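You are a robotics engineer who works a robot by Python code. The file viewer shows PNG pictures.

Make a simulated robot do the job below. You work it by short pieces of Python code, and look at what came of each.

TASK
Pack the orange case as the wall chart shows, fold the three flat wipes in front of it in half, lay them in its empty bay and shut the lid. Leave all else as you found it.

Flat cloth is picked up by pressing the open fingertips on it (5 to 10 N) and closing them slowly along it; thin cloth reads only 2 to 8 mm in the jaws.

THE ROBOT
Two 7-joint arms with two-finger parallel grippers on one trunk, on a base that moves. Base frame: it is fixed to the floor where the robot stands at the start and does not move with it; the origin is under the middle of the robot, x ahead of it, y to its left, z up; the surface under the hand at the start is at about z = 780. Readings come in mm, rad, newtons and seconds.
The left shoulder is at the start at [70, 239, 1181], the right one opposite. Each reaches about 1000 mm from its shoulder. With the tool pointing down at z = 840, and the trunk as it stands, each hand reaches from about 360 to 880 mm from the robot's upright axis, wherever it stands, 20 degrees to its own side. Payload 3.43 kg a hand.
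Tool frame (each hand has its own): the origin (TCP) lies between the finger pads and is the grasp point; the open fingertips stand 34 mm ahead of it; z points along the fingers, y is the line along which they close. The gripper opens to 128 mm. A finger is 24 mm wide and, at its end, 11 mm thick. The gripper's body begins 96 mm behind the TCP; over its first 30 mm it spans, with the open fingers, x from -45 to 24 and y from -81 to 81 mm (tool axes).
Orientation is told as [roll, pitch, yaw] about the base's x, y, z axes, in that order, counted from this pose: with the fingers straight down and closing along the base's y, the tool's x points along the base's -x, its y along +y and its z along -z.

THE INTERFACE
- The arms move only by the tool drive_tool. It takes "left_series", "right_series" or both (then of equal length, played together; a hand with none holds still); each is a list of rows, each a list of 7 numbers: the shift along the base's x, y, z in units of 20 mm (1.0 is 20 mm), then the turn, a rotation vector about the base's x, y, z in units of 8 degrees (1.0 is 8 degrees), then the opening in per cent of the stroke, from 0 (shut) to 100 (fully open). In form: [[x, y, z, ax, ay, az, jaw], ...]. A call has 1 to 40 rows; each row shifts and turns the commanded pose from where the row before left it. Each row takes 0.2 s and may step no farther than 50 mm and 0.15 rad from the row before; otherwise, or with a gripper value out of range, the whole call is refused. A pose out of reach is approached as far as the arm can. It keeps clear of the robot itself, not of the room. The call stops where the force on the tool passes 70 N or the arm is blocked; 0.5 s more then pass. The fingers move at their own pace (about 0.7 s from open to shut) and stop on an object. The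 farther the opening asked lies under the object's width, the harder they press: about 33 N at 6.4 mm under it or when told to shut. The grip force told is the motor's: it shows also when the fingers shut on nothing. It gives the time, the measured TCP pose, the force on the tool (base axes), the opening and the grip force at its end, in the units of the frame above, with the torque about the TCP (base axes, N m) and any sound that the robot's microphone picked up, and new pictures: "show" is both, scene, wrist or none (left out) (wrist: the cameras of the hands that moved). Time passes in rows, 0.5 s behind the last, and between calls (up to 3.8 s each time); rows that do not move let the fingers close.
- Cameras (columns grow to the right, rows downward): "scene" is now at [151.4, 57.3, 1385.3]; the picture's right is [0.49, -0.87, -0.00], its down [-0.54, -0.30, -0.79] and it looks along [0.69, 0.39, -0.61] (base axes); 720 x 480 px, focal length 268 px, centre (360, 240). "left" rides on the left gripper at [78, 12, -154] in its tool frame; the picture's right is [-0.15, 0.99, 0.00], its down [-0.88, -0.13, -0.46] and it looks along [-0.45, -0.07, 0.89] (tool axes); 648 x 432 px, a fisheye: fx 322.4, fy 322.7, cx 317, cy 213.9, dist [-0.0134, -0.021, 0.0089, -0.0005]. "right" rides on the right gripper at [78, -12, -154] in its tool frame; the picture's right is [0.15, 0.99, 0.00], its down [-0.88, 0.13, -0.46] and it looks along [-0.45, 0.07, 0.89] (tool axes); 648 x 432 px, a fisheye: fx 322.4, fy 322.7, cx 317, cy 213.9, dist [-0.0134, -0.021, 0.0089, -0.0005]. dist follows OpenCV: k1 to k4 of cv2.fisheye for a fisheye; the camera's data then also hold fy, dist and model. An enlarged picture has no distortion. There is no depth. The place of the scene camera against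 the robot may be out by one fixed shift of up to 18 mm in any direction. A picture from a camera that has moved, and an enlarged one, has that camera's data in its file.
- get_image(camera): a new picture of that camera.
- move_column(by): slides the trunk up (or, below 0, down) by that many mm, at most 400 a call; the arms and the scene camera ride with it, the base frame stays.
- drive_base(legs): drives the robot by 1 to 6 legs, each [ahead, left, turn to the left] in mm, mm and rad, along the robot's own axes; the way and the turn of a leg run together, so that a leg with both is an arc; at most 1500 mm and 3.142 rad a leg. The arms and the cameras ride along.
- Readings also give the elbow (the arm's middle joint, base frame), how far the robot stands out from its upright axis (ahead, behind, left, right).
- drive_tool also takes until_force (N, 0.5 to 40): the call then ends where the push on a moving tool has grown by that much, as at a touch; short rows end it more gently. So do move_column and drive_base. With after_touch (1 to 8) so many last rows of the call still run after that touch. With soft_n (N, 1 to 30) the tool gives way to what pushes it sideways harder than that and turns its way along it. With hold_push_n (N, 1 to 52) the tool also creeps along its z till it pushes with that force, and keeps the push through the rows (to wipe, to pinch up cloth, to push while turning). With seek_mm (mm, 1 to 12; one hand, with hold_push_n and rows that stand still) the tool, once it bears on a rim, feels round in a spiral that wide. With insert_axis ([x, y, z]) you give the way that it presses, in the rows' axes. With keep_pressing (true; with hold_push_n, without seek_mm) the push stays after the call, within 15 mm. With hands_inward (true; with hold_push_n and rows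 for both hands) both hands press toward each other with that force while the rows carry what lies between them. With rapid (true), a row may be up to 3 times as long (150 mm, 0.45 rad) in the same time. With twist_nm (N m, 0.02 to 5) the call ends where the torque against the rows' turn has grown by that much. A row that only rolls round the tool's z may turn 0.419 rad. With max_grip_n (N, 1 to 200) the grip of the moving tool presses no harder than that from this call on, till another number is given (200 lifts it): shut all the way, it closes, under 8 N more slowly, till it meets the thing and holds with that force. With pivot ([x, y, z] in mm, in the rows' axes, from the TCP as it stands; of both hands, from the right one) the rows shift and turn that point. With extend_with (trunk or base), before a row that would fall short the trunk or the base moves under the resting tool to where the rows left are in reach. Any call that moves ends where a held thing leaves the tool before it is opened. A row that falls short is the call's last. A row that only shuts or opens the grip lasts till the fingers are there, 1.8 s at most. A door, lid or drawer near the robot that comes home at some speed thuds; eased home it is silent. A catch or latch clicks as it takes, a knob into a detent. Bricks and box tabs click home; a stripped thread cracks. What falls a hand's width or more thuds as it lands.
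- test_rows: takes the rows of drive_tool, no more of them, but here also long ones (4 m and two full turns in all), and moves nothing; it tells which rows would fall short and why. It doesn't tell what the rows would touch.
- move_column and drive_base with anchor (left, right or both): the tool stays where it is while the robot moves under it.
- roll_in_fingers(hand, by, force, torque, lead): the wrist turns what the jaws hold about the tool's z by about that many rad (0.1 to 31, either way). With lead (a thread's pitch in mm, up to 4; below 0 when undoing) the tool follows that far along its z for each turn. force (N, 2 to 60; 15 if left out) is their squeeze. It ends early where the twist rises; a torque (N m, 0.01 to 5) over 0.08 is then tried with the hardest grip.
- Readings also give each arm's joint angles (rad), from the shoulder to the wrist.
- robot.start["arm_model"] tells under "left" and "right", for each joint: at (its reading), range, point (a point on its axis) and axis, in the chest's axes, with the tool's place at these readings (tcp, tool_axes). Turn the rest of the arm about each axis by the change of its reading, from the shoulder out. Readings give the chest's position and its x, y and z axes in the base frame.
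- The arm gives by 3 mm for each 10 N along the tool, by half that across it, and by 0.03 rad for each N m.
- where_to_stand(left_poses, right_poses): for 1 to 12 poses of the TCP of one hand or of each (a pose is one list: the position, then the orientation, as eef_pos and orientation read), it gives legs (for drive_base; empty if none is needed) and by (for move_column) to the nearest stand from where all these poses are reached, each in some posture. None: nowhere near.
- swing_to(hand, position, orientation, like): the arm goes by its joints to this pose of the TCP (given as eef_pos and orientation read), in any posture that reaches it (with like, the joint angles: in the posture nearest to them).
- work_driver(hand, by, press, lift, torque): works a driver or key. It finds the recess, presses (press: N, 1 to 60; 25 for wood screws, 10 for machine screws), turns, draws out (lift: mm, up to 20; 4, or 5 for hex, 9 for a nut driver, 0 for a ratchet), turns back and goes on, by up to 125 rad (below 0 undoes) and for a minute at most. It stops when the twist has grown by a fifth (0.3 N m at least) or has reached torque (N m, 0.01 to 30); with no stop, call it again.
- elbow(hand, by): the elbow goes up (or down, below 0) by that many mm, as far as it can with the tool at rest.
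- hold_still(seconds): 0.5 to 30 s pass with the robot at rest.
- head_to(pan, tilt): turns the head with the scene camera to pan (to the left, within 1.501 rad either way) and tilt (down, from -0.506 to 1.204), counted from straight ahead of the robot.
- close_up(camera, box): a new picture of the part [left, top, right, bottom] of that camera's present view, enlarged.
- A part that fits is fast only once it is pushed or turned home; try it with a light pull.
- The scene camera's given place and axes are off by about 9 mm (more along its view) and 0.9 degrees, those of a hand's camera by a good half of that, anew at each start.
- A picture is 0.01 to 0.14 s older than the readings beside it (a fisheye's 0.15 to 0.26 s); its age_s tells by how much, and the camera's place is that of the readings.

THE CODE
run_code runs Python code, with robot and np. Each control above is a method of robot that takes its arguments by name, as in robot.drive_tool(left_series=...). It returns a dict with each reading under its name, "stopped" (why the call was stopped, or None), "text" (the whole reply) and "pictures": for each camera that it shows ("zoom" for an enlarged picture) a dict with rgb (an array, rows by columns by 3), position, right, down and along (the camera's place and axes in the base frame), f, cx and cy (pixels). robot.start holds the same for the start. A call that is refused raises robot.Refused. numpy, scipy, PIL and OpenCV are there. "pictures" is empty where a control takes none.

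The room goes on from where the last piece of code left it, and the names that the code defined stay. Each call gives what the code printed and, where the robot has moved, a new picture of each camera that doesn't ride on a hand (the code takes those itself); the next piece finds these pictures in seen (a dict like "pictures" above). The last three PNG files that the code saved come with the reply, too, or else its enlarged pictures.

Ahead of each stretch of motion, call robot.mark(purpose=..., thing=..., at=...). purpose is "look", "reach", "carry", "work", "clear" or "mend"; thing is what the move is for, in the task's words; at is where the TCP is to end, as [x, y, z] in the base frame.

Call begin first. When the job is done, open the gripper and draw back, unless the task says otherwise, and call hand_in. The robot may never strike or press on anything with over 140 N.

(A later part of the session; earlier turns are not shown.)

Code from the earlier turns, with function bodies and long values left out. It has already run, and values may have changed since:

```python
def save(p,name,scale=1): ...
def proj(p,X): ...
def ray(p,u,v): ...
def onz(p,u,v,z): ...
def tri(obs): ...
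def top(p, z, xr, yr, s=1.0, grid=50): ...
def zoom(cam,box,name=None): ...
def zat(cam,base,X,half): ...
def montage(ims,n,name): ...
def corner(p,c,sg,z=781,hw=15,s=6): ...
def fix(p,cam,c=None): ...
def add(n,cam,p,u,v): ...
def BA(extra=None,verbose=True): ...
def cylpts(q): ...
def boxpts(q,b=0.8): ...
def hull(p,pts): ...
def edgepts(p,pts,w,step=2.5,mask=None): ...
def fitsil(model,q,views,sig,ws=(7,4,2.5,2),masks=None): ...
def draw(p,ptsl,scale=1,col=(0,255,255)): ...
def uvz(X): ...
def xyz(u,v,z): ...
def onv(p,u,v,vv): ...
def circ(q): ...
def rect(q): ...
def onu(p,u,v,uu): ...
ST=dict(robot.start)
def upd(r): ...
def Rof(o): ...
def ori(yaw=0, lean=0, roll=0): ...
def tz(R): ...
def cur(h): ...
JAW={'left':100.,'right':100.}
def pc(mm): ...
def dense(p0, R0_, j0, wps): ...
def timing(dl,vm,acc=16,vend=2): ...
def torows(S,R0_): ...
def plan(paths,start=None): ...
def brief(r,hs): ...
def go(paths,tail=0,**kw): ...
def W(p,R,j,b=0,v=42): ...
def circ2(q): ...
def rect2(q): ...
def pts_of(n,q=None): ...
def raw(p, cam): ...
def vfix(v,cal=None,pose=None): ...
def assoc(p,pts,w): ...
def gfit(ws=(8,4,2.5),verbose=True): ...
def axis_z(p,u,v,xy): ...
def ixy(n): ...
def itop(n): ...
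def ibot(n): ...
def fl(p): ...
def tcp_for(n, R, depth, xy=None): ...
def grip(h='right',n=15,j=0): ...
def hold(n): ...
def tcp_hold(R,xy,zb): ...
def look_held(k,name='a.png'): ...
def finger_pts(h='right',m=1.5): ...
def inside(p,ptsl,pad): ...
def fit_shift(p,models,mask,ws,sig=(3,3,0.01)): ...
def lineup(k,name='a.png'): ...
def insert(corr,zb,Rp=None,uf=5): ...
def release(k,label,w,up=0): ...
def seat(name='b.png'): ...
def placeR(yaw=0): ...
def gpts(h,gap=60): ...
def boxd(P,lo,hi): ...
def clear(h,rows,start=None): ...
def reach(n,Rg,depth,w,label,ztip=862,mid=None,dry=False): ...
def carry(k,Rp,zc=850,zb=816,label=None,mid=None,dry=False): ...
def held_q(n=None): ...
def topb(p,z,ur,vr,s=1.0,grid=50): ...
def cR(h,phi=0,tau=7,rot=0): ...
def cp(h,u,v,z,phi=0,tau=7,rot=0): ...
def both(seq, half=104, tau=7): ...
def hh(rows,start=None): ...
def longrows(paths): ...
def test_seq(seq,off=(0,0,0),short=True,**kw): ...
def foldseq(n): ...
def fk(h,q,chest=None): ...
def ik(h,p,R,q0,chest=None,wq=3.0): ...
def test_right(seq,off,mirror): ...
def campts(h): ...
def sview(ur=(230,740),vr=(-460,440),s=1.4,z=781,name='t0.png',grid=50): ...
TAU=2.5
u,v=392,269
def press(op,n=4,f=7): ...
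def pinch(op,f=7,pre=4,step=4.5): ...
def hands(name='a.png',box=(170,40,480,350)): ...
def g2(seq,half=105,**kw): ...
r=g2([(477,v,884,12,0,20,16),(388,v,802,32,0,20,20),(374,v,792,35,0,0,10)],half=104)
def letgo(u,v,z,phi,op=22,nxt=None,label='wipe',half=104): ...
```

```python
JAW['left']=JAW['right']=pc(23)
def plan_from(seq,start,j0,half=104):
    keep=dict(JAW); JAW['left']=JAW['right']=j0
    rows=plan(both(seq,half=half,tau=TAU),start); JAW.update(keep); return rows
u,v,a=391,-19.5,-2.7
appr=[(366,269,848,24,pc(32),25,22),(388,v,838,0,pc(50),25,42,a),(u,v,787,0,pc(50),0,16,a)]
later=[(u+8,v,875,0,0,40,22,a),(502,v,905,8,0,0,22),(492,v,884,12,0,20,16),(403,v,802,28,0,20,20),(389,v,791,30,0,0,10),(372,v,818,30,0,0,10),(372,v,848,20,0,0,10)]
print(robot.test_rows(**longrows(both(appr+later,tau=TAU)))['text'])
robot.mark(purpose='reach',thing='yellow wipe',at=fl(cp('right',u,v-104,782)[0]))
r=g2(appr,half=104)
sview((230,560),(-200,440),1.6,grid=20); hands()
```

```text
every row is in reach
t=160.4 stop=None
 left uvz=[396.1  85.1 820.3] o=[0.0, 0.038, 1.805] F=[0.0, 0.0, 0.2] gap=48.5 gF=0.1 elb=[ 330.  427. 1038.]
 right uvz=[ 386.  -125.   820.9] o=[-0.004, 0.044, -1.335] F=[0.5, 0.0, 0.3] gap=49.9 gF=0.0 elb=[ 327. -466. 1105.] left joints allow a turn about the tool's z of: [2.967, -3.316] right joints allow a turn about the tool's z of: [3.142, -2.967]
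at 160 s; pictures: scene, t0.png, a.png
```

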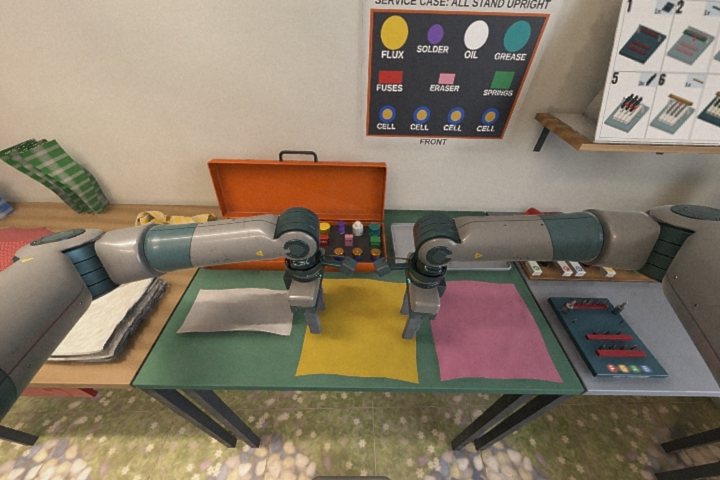

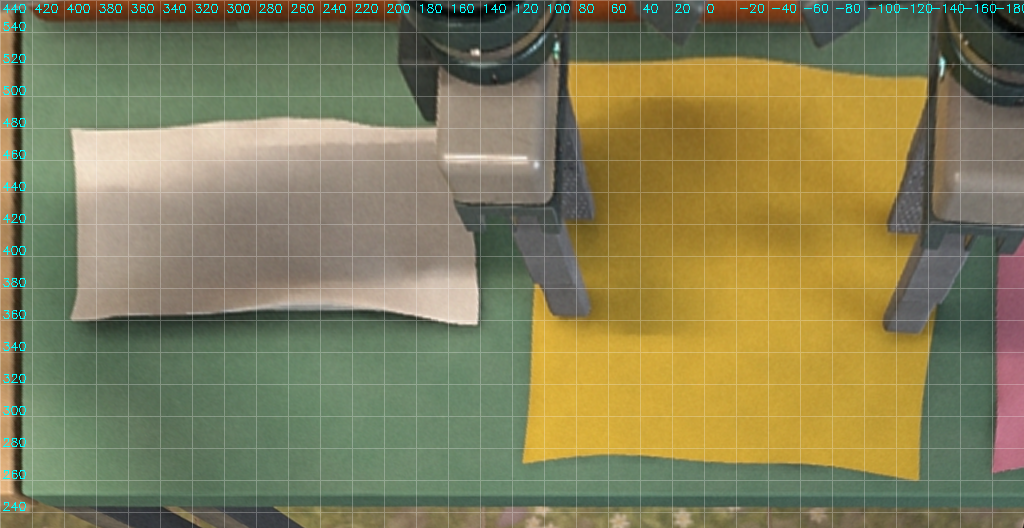

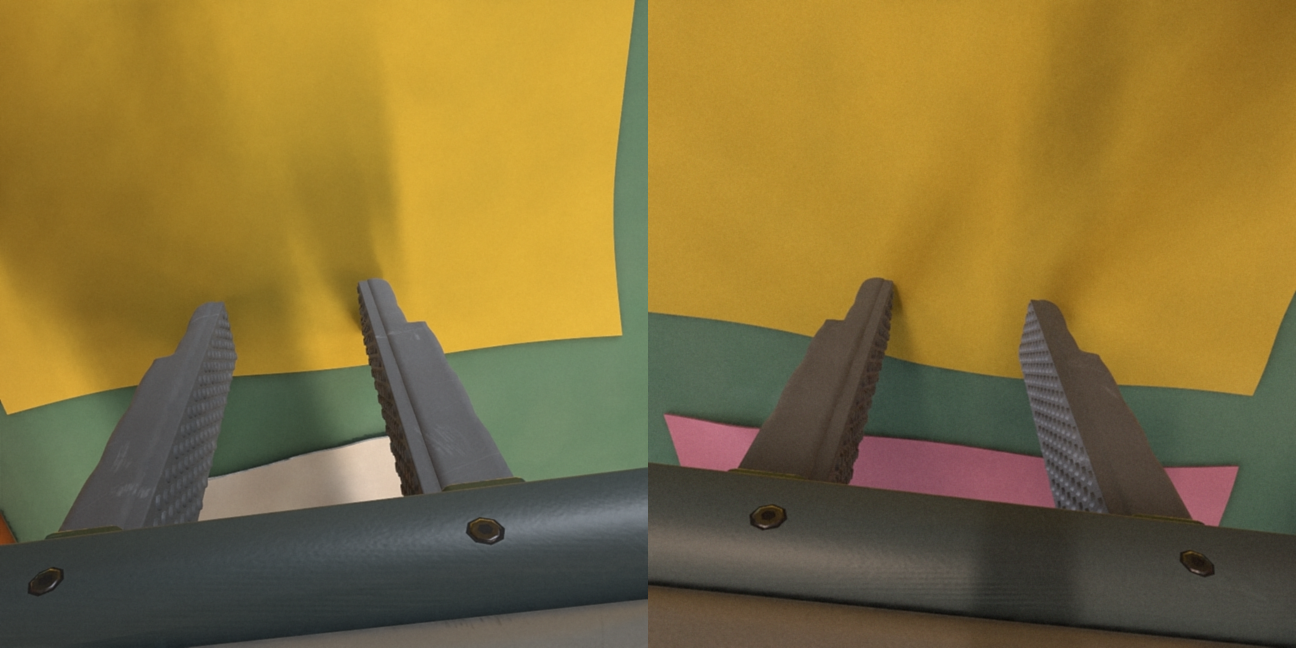

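```python
def pinch(op,f=7,pre=4,step=6):
    for attempt in range(3):
        ops=[op]*pre+list(np.arange(op-step,6,-step))+[0,0]
        rows=[[0,0,0,0,0,0,pc(o)] for o in ops]
        r=upd(robot.drive_tool(left_series=rows,right_series=rows,hold_push_n=f)); brief(r,['left','right'])
        op=max(ST['left_finger_gap'],ST['right_finger_gap']); pre=2
        if r['stopped'] is None or 'left the tool' not in r['stopped'] or op<6: break
    JAW['left']=JAW['right']=0; return r
robot.mark(purpose='work',thing='yellow wipe',at=fl(cp('right',u,v-104,782)[0]))
r=pinch(50,pre=5)
sview((230,560),(-200,160),2,grid=20); hands()
```

```text
t=162.6 stop=stopped in row 7 (left hand): the held thing left the tool; the commanded pose is now the measured one
 left uvz=[395.7  85.  816.2] o=[0.002, 0.033, 1.803] F=[-0.5, -1.0, 2.3] gap=35.8 gF=0.9 elb=[ 331.  425. 1036.]
 right uvz=[ 386.7 -124.6  816.4] o=[-0.002, 0.044, -1.335] F=[-0.4, 0.7, 1.2] gap=35.8 gF=0.1 elb=[ 327. -466. 1102.] left joints allow a turn about the tool's z of: [2.967, -3.316] right joints allow a turn about the tool's z of: [3.142, -2.967] stopped in row 7 (left hand): the held thing left the tool; the commanded pose is now the measured one
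t=170.7 stop=None
 left uvz=[395.7  84.4 816. ] o=[-0.003, 0.037, 1.803] F=[0.6, -2.2, 6.3] gap=2.9 gF=6.8 elb=[ 330.  426. 1036.]
 right uvz=[ 386.8 -124.6  816.1] o=[0.004, 0.045, -1.335] F=[0.4, 0.5, 7.1] gap=2.9 gF=9.0 elb=[ 327. -466. 1101.] left joints allow a turn about the tool's z of: [2.967, -3.316] right joints allow a turn about the tool's z of: [3.142, -2.967]
at 171 s; pictures: scene, t0.png, a.png
```

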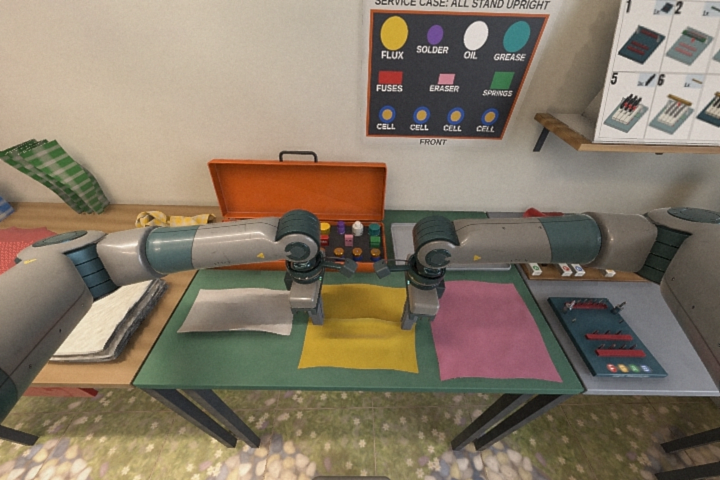

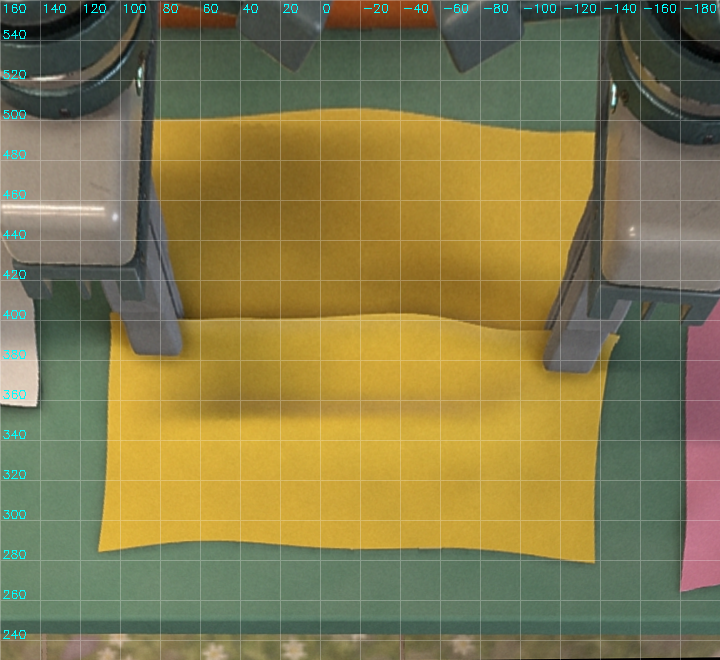

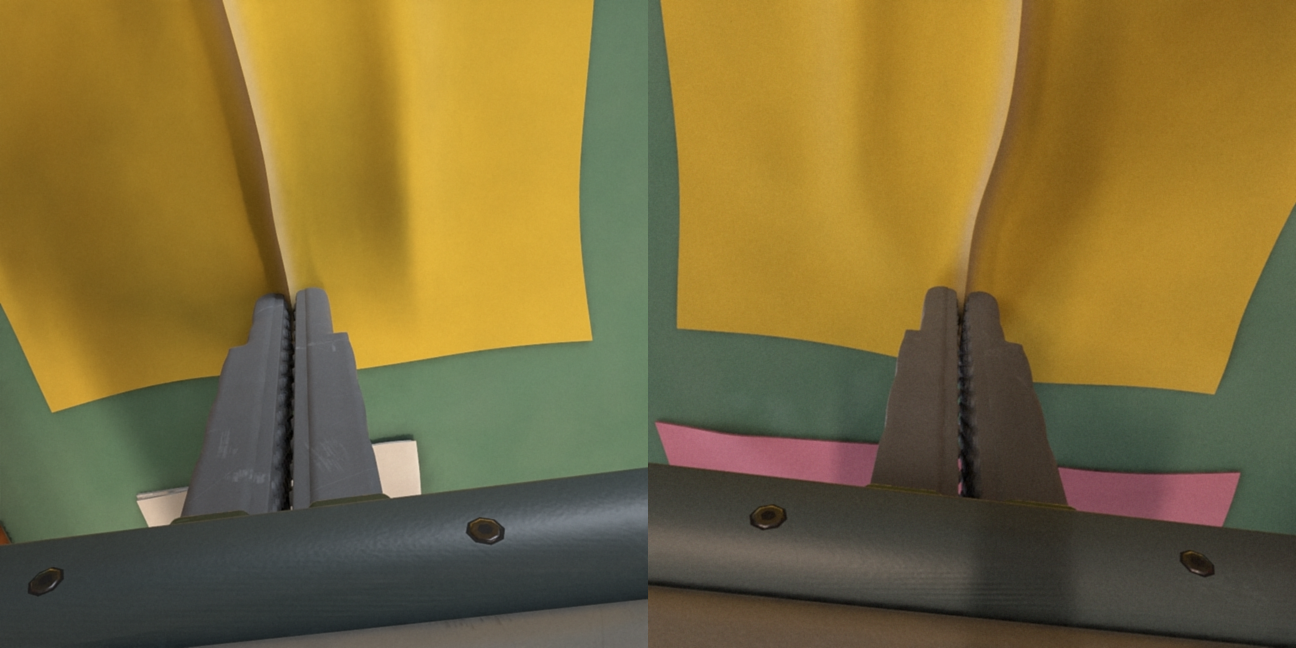

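```python
def letgo(u,v,z,phi,op=22,label='wipe',half=104,rot=0):
    s,c=np.sin(np.radians(phi)),np.cos(np.radians(phi))
    seq=[(u-1,v,z+op/2*s,phi,pc(op),0,3,rot),(u-22*s-7,v,z+op/2*s+24*c,phi-2,pc(op),0,12,rot)]
    robot.mark(purpose='clear',thing=label,at=fl(cp('right',seq[-1][0],v-half,seq[-1][2],phi)[0]))
    return g2(seq,half=half)
robot.mark(purpose='work',thing='yellow wipe',at=fl(cp('right',389,v-104,791,30)[0]))
r=g2([(u+8,v,875,0,0,40,22,a),(500,v,905,8,0,0,22)],half=103.5)
zoom('scene',[250,190,490,350],'b.png')
if r and r['stopped'] is None and min(ST['left_finger_gap'],ST['right_finger_gap'])>1.5:
    r=g2([(492,v,884,12,0,20,16),(403,v,802,28,0,20,20),(389,v,791,30,0,0,10)],half=103.5)
    if r and r['stopped'] is None:
        letgo(389,v,791,30,label='yellow wipe',half=103.5)
        hands()
```

```text
t=173.3 stop=None
 left uvz=[495.5  85.7 936.3] o=[-0.133, 0.037, 1.85] F=[0.0, -0.6, -0.5] gap=2.9 gF=6.3 elb=[ 358.  411. 1111.]
 right uvz=[ 495.  -124.   935.8] o=[0.131, 0.045, -1.283] F=[-0.1, 0.3, -0.2] gap=2.9 gF=9.1 elb=[ 344. -453. 1175.] left joints allow a turn about the tool's z of: [2.793, -3.316] right joints allow a turn about the tool's z of: [3.316, -2.618]
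t=176.7 stop=None
 left uvz=[371.8  85.4 819.9] o=[-0.525, 0.04, 1.834] F=[-0.4, -3.1, 2.3] gap=2.9 gF=6.7 elb=[ 315.  428. 1005.]
 right uvz=[ 372.1 -125.4  820. ] o=[0.525, 0.042, -1.262] F=[1.3, -0.7, 0.4] gap=2.6 gF=9.0 elb=[ 318. -465. 1066.] left joints allow a turn about the tool's z of: [4.014, -3.316] right joints allow a turn about the tool's z of: [3.491, -3.84]
t=178.2 stop=None
 left uvz=[355.   86.  846.9] o=[-0.497, 0.042, 1.834] F=[-1.3, -3.0, 0.8] gap=20.9 gF=0.0 elb=[ 331.  422. 1036.]
 right uvz=[ 355.3 -124.5  847.5] o=[0.496, 0.037, -1.262] F=[1.4, -0.7, 1.1] gap=20.6 gF=0.0 elb=[ 325. -461. 1081.] left joints allow a turn about the tool's z of: [4.014, -2.967] right joints allow a turn about the tool's z of: [3.142, -4.014]
at 178 s; pictures: scene, b.png, a.png
```

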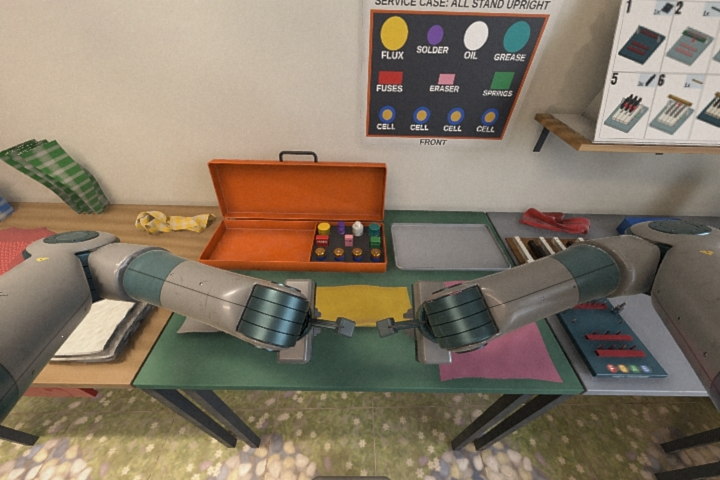

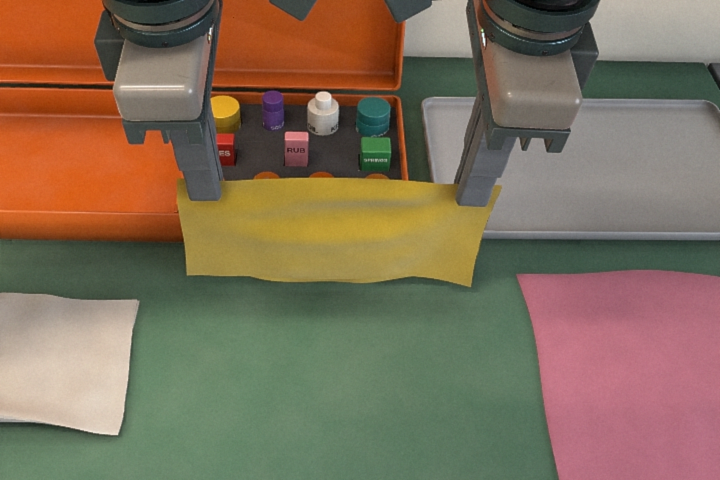

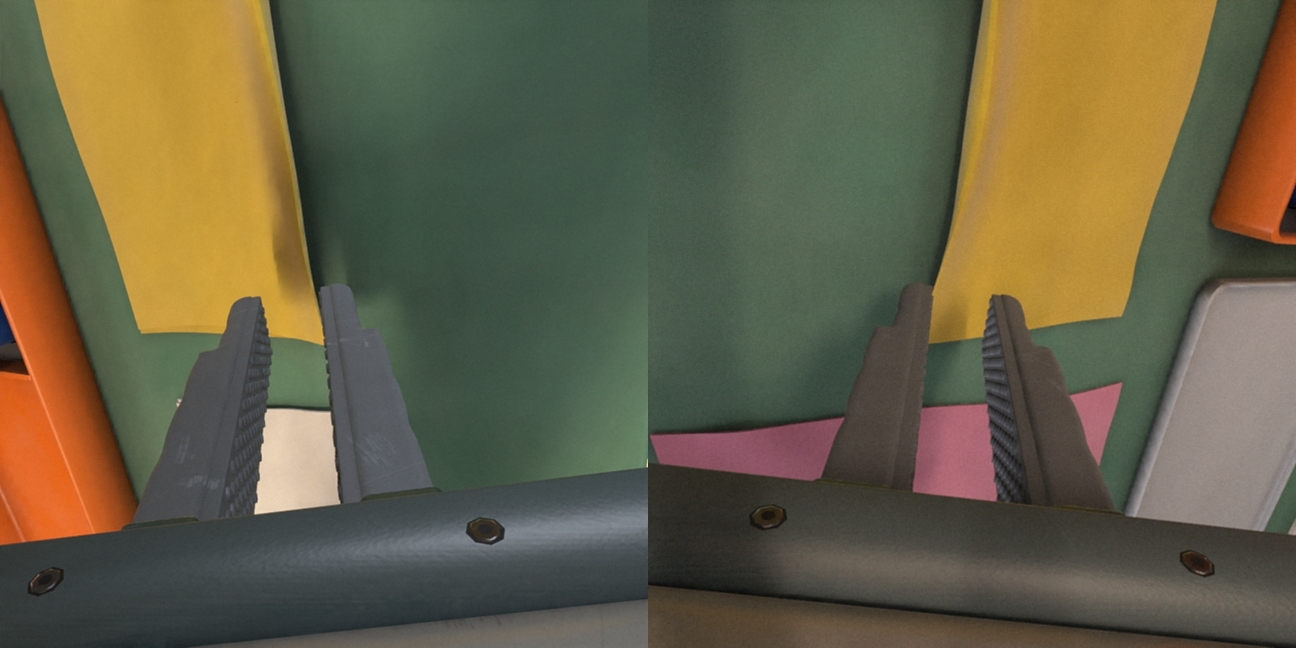

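```python
u,v,a=390.5,-307,-0.4
appr=[(376,-19.5,848,20,pc(32),25,22),(388,v,838,0,pc(50),25,42,a),(u,v,787,0,pc(50),0,16,a)]
later=[(u+8,v,900,0,0,40,22),(470,100,950,10,0,0,22),(690,270,950,22,0,20,16),(699,270,887,22,0,20,20),(596,270,795,22,0,0,10),(585,270,850,20,0,0,10)]
print(robot.test_rows(**longrows(both(appr+later,tau=TAU)))['text'])
robot.mark(purpose='reach',thing='pink wipe',at=fl(cp('right',u,v-104,782)[0]))
r=g2(appr,half=104)
sview((230,560),(-460,440),1.4,grid=20); hands()
```

```text
every row is in reach
t=181.9 stop=None
 left uvz=[ 390.7 -202.2  820.9] o=[0.005, 0.038, 1.846] F=[0.0, -0.4, -0.3] gap=48.7 gF=0.0 elb=[ 366.  146. 1039.]
 right uvz=[ 388.6 -412.6  820.2] o=[-0.003, 0.04, -1.295] F=[0.4, 0.4, 0.7] gap=48.7 gF=0.0 elb=[ 139. -634. 1144.] left joints allow a turn about the tool's z of: [2.967, -3.142] right joints allow a turn about the tool's z of: [3.665, -2.269]
at 182 s; pictures: scene, t0.png, a.png
```

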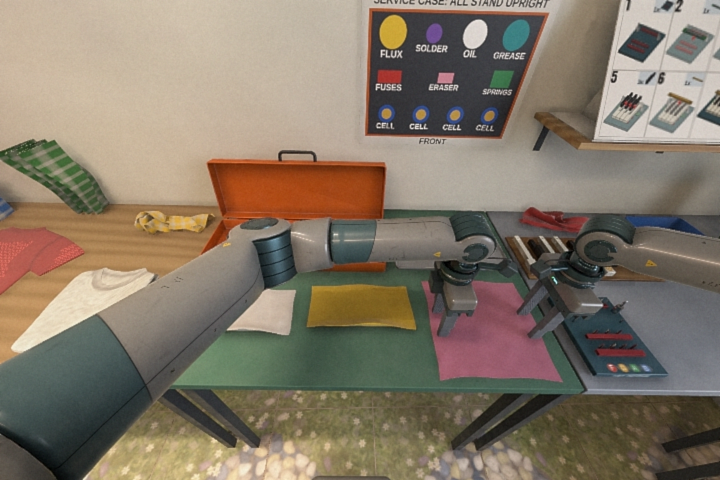

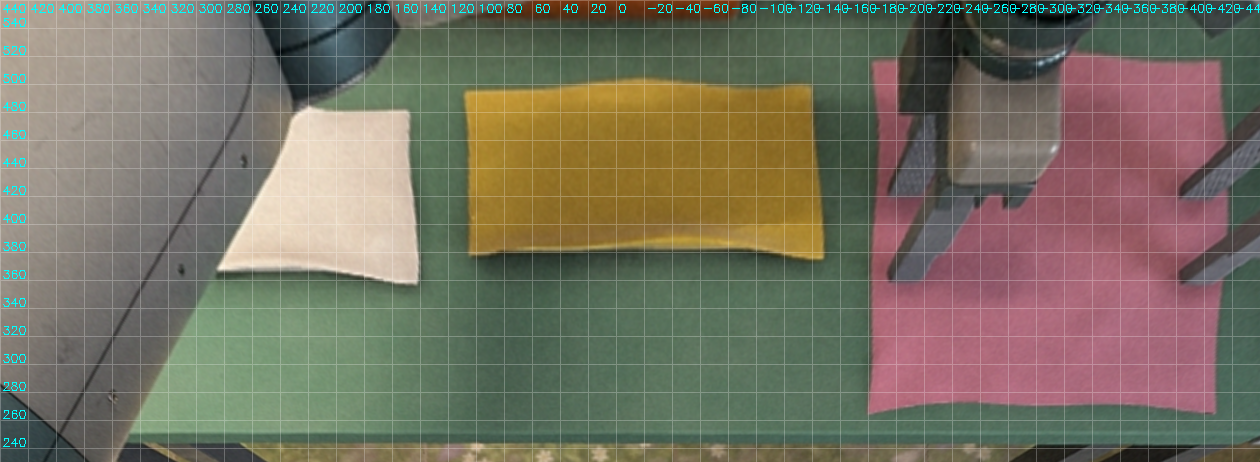

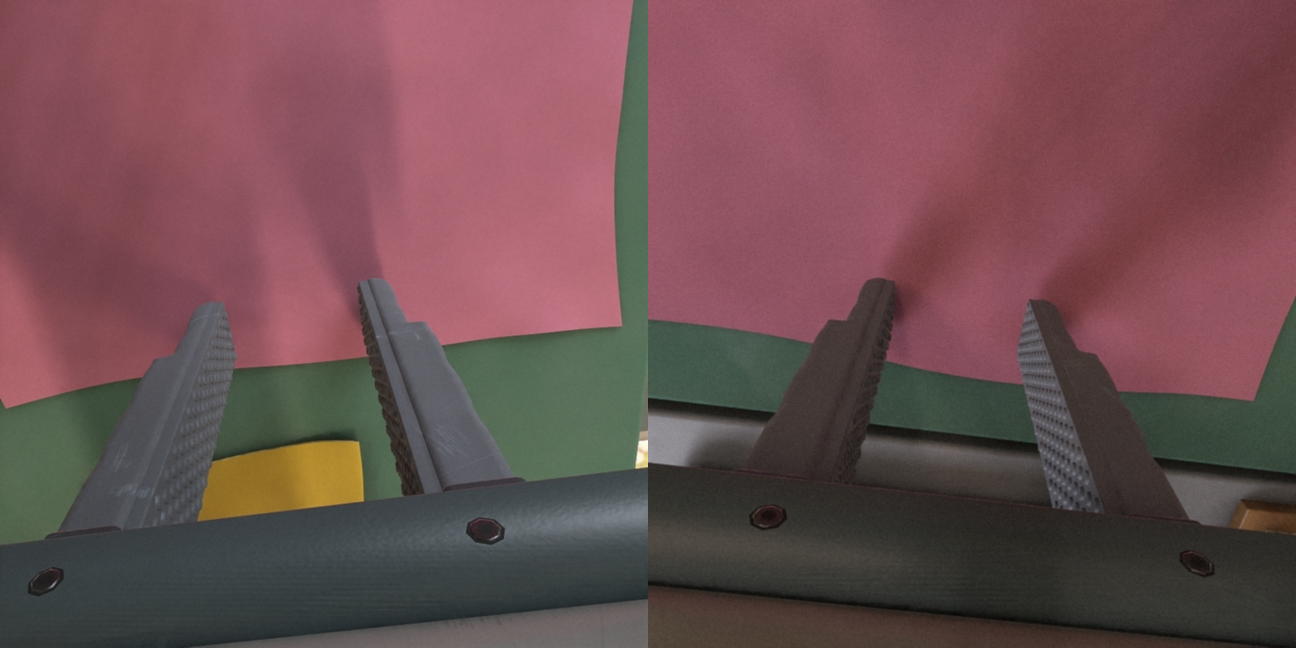

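```python
robot.mark(purpose='work',thing='pink wipe',at=fl(cp('right',u,v-104,782)[0]))
r=pinch(50,pre=5)
sview((230,560),(-480,-120),2,grid=20)
if min(ST['left_finger_gap'],ST['right_finger_gap'])>1.5 and max(ST['left_finger_gap'],ST['right_finger_gap'])<9:
    robot.mark(purpose='work',thing='pink wipe',at=fl(cp('right',u+6,v-104,925)[0]))
    r=g2([(u+2,v,880,0,0,25,22,a),(u+8,v+15,928,2,0,0,22)],half=103.5)
    zoom('scene',[380,170,650,350],'b.png'); hands()
```

```text
t=184.1 stop=stopped in row 7 (left hand): the held thing left the tool; the commanded pose is now the measured one
 left uvz=[ 390.6 -201.9  816.3] o=[0.002, 0.042, 1.847] F=[0.3, -0.7, 1.3] gap=35.8 gF=0.7 elb=[ 365.  147. 1036.]
 right uvz=[ 389.6 -411.7  816.3] o=[0.0, 0.035, -1.299] F=[0.5, -0.3, 2.3] gap=35.8 gF=0.9 elb=[ 140. -633. 1142.] left joints allow a turn about the tool's z of: [2.967, -3.142] right joints allow a turn about the tool's z of: [3.665, -2.269] stopped in row 7 (left hand): the held thing left the tool; the commanded pose is now the measured one
t=191.0 stop=None
 left uvz=[ 391.  -202.2  816. ] o=[0.002, 0.044, 1.847] F=[0.1, -0.4, 7.7] gap=2.9 gF=8.9 elb=[ 365.  147. 1036.]
 right uvz=[ 389.4 -411.5  816. ] o=[0.004, 0.031, -1.299] F=[0.4, 0.1, 6.1] gap=2.9 gF=4.4 elb=[ 140. -633. 1142.] left joints allow a turn about the tool's z of: [2.967, -3.316] right joints allow a turn about the tool's z of: [3.665, -2.269]
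t=193.3 stop=None
 left uvz=[ 397.4 -187.8  958.4] o=[-0.031, 0.045, 1.852] F=[0.5, -0.3, -0.9] gap=2.6 gF=8.7 elb=[ 390.  158. 1135.]
 right uvz=[ 397.8 -397.2  959.5] o=[0.028, 0.047, -1.281] F=[0.2, -0.1, 0.0] gap=2.9 gF=4.3 elb=[ 138. -635. 1184.] left joints allow a turn about the tool's z of: [2.967, -2.967] right joints allow a turn about the tool's z of: [3.665, -2.269]
at 194 s; pictures: scene, t0.png, b.png, a.png
```

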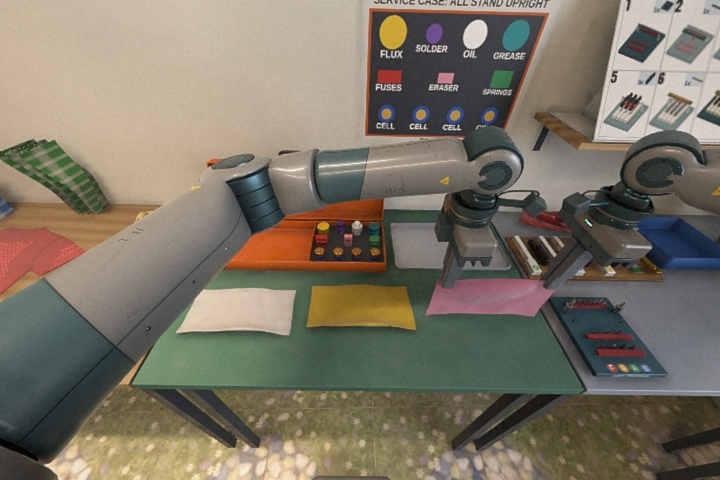

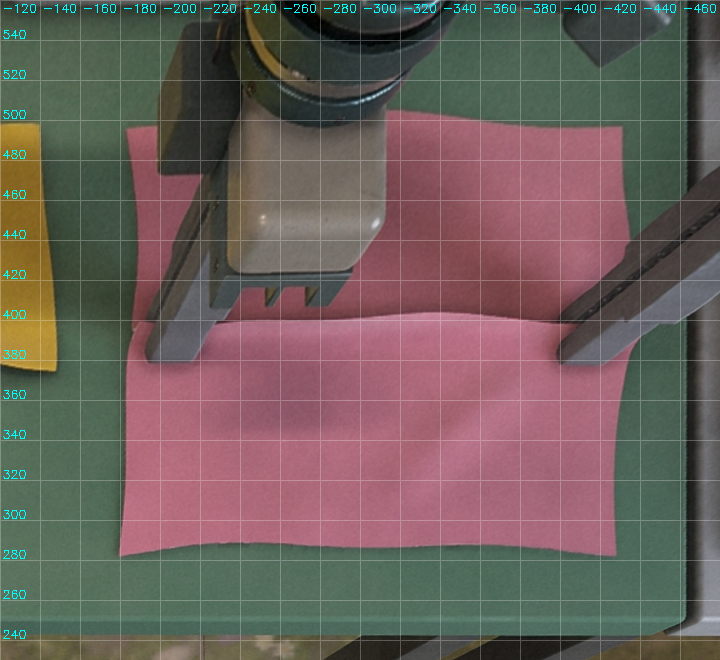

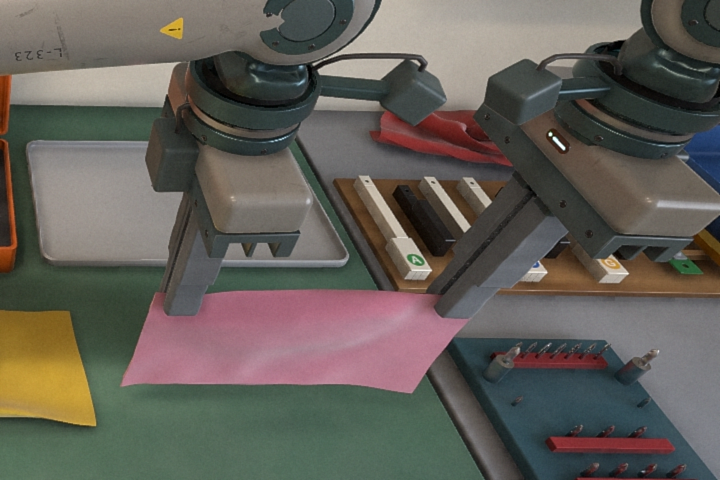

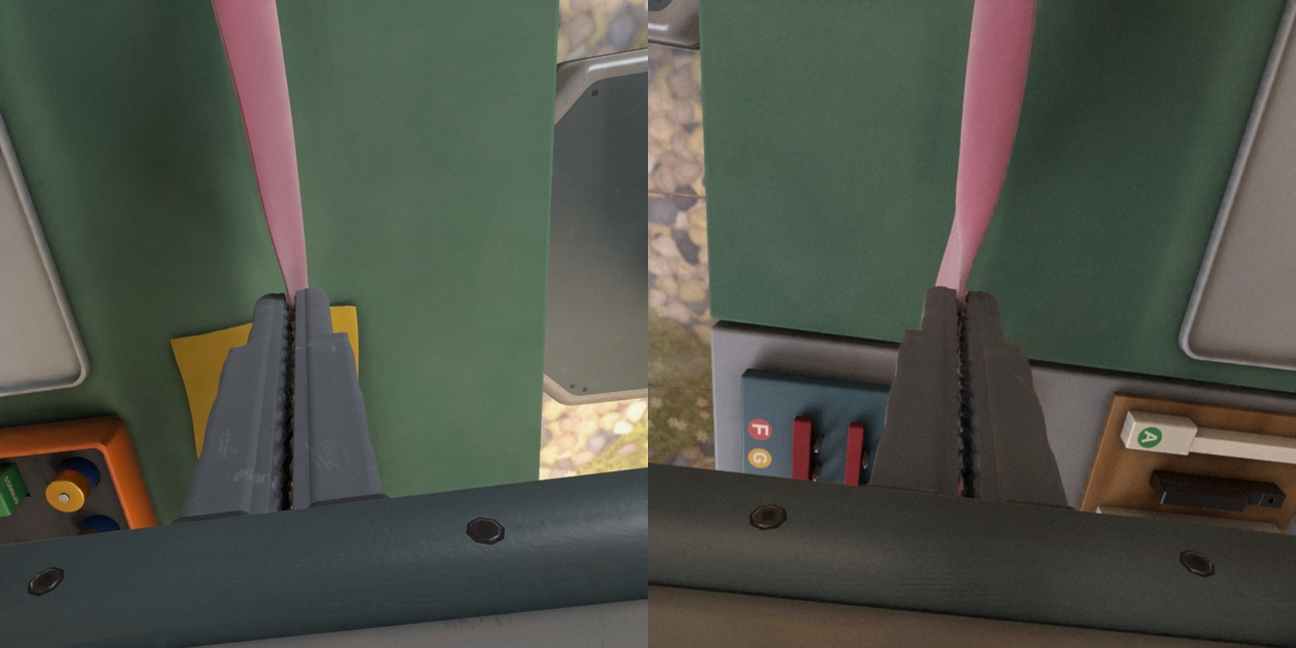

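```python
Wp,im=sview((300,540),(120,420),2.5,grid=20,name=None); Yp,im2=sview((300,540),(-170,130),2.5,grid=20,name=None); montage([im,im2],2,'t0.png')
robot.mark(purpose='carry',thing='pink wipe',at=fl(cp('right',596,166,795,22)[0]))
r=g2([(465,262,952,10,0,70,36),(690,271,952,22,0,40,26),(698,271,903,22,0,0,12)],half=103.5)
zoom('scene',[170,150,410,310],'b.png'); hands()
```

```text
t=202.0 stop=None
 left uvz=[685.5 377.2 934.6] o=[-0.387, 0.042, 1.841] F=[0.4, -3.4, 0.8] gap=2.6 gF=8.4 elb=[ 285.  526. 1126.]
 right uvz=[685.7 165.5 933.9] o=[0.384, 0.04, -1.272] F=[1.1, 1.4, 0.9] gap=2.9 gF=3.9 elb=[ 379. -110. 1174.] left joints allow a turn about the tool's z of: [1.92, -4.189] right joints allow a turn about the tool's z of: [3.665, -2.443]
at 202 s; pictures: scene, t0.png, b.png, a.png
```

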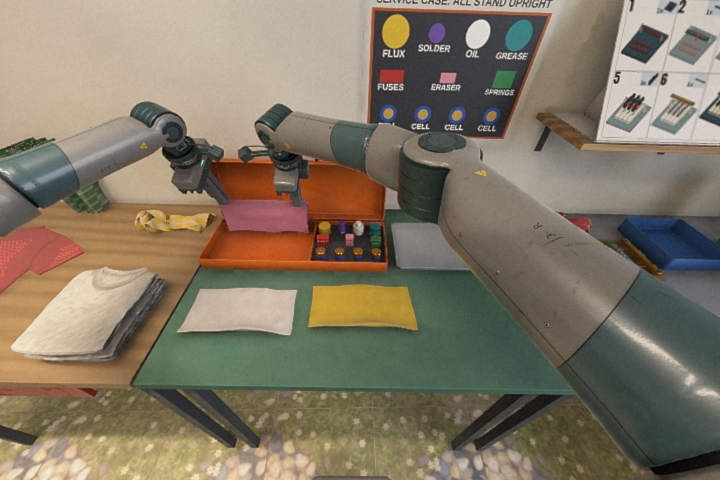

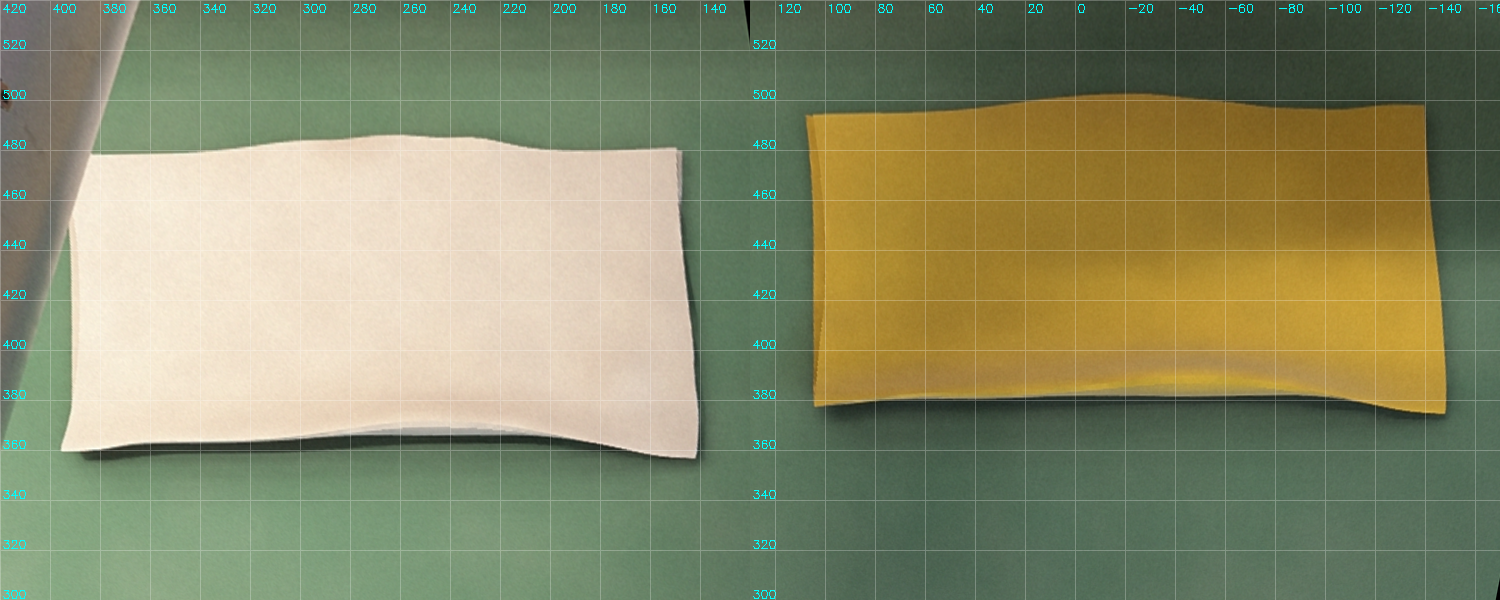

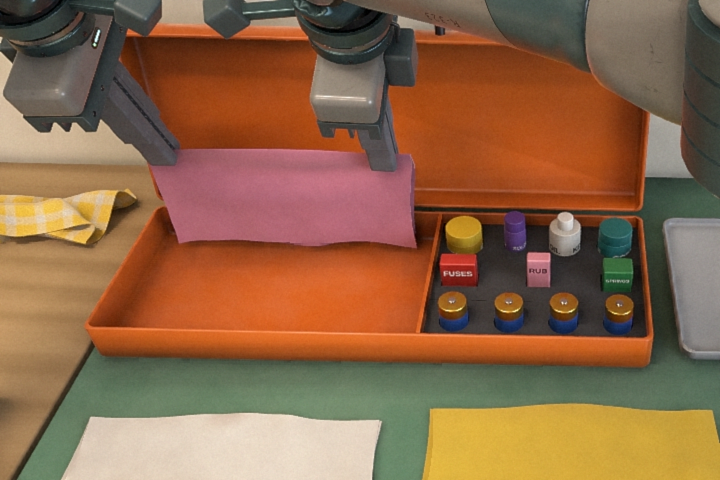

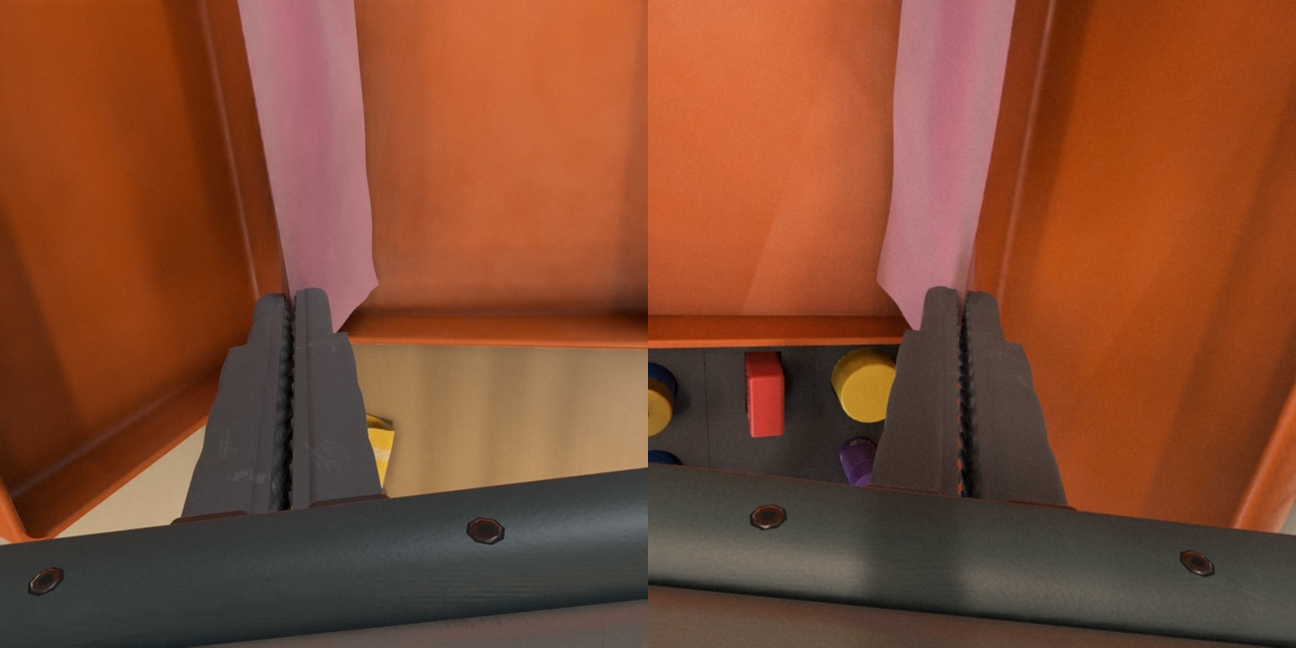

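```python
def lay_bay(dz,label):
    r=g2([(691,271,886+dz,22,0,15,14),(608,271,805+dz,22,0,15,20),(596,271,794+dz,22,0,0,10)],half=103)
    if not r or r['stopped']: return None
    phi=22; s=np.sin(np.radians(phi)); z=794+dz
    seq=[(596,271,z+4,phi,pc(18),0,3),(587,271,z+30,phi,pc(18),0,12)]
    robot.mark(purpose='clear',thing=label,at=fl(cp('right',587,168,z+30,phi)[0]))
    return g2(seq,half=103)
r=lay_bay(0,'pink wipe')
zoom('scene',[170,170,410,330],'b.png'); hands()
```

```text
t=204.9 stop=None
 left uvz=[583.1 375.3 825.4] o=[-0.389, 0.038, 1.841] F=[-0.2, -1.9, 1.4] gap=2.6 gF=8.9 elb=[ 215.  578. 1080.]
 right uvz=[582.  166.2 825.5] o=[0.386, 0.038, -1.272] F=[0.7, -0.8, 0.3] gap=2.9 gF=4.3 elb=[ 389. -160. 1123.] left joints allow a turn about the tool's z of: [2.269, -4.538] right joints allow a turn about the tool's z of: [3.665, -2.967]
t=207.1 stop=None
 left uvz=[574.6 375.9 855.5] o=[-0.379, 0.04, 1.836] F=[-0.3, -2.0, 0.9] gap=17.8 gF=0.2 elb=[ 210.  584. 1093.]
 right uvz=[574.5 167.  855.2] o=[0.384, 0.045, -1.272] F=[1.4, -0.5, 0.0] gap=18.0 gF=0.0 elb=[ 392. -167. 1141.] left joints allow a turn about the tool's z of: [2.269, -4.538] right joints allow a turn about the tool's z of: [3.665, -2.967]
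at 207 s; pictures: scene, b.png, a.png
```

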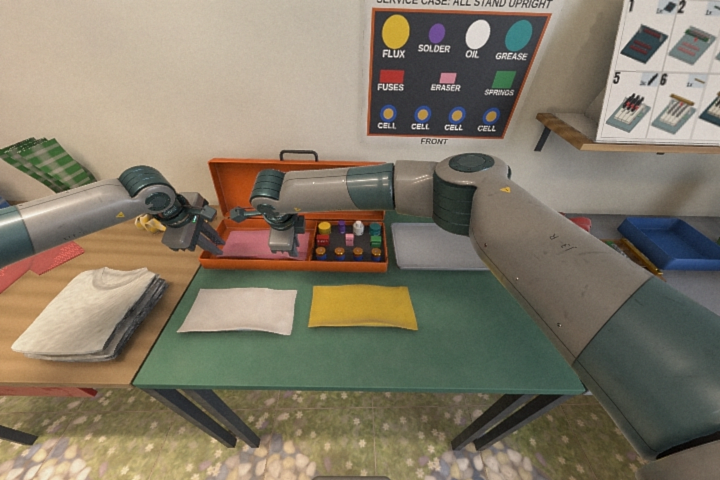

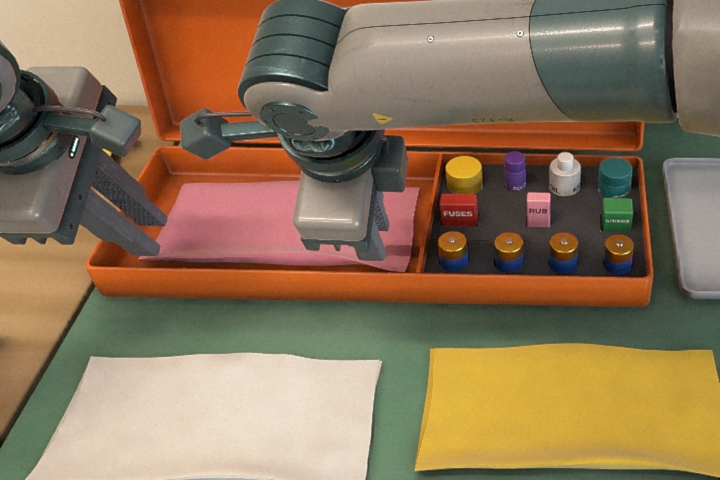

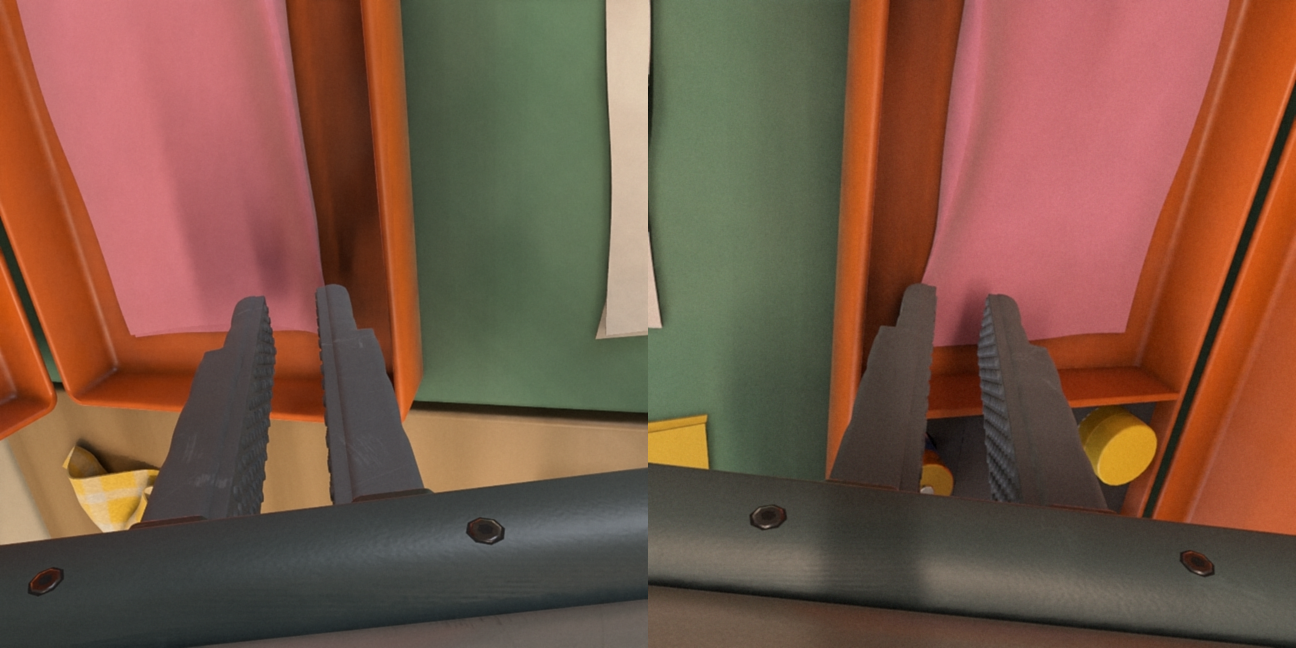

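```python
u,v=361,269
robot.mark(purpose='reach',thing='white wipe',at=fl(cp('right',u,v-104,784)[0]))
r=g2([(574,271,856,18,pc(22),22,20),(u+10,v,850,3,pc(32),35,36),(u,v,799,3,pc(32),0,16)],half=104)
hands(box=(230,120,420,310)); 
ps=[fix(zoom(h,(230,120,420,310)),h) for h in('left','right')]
sp,im=sview((300,740),(100,440),1.8,grid=20)
```

```text
t=209.9 stop=None
 left uvz=[359.1 374.1 833.2] o=[-0.052, 0.045, 1.852] F=[0.2, -1.1, 0.0] gap=31.7 gF=0.0 elb=[ 123.  635. 1115.]
 right uvz=[359.2 163.5 833.2] o=[0.056, 0.045, -1.281] F=[0.4, 0.0, 0.5] gap=31.9 gF=0.0 elb=[ 391. -182. 1113.] left joints allow a turn about the tool's z of: [2.269, -3.665] right joints allow a turn about the tool's z of: [2.967, -3.142]
at 210 s; pictures: scene, a.png, t0.png
```

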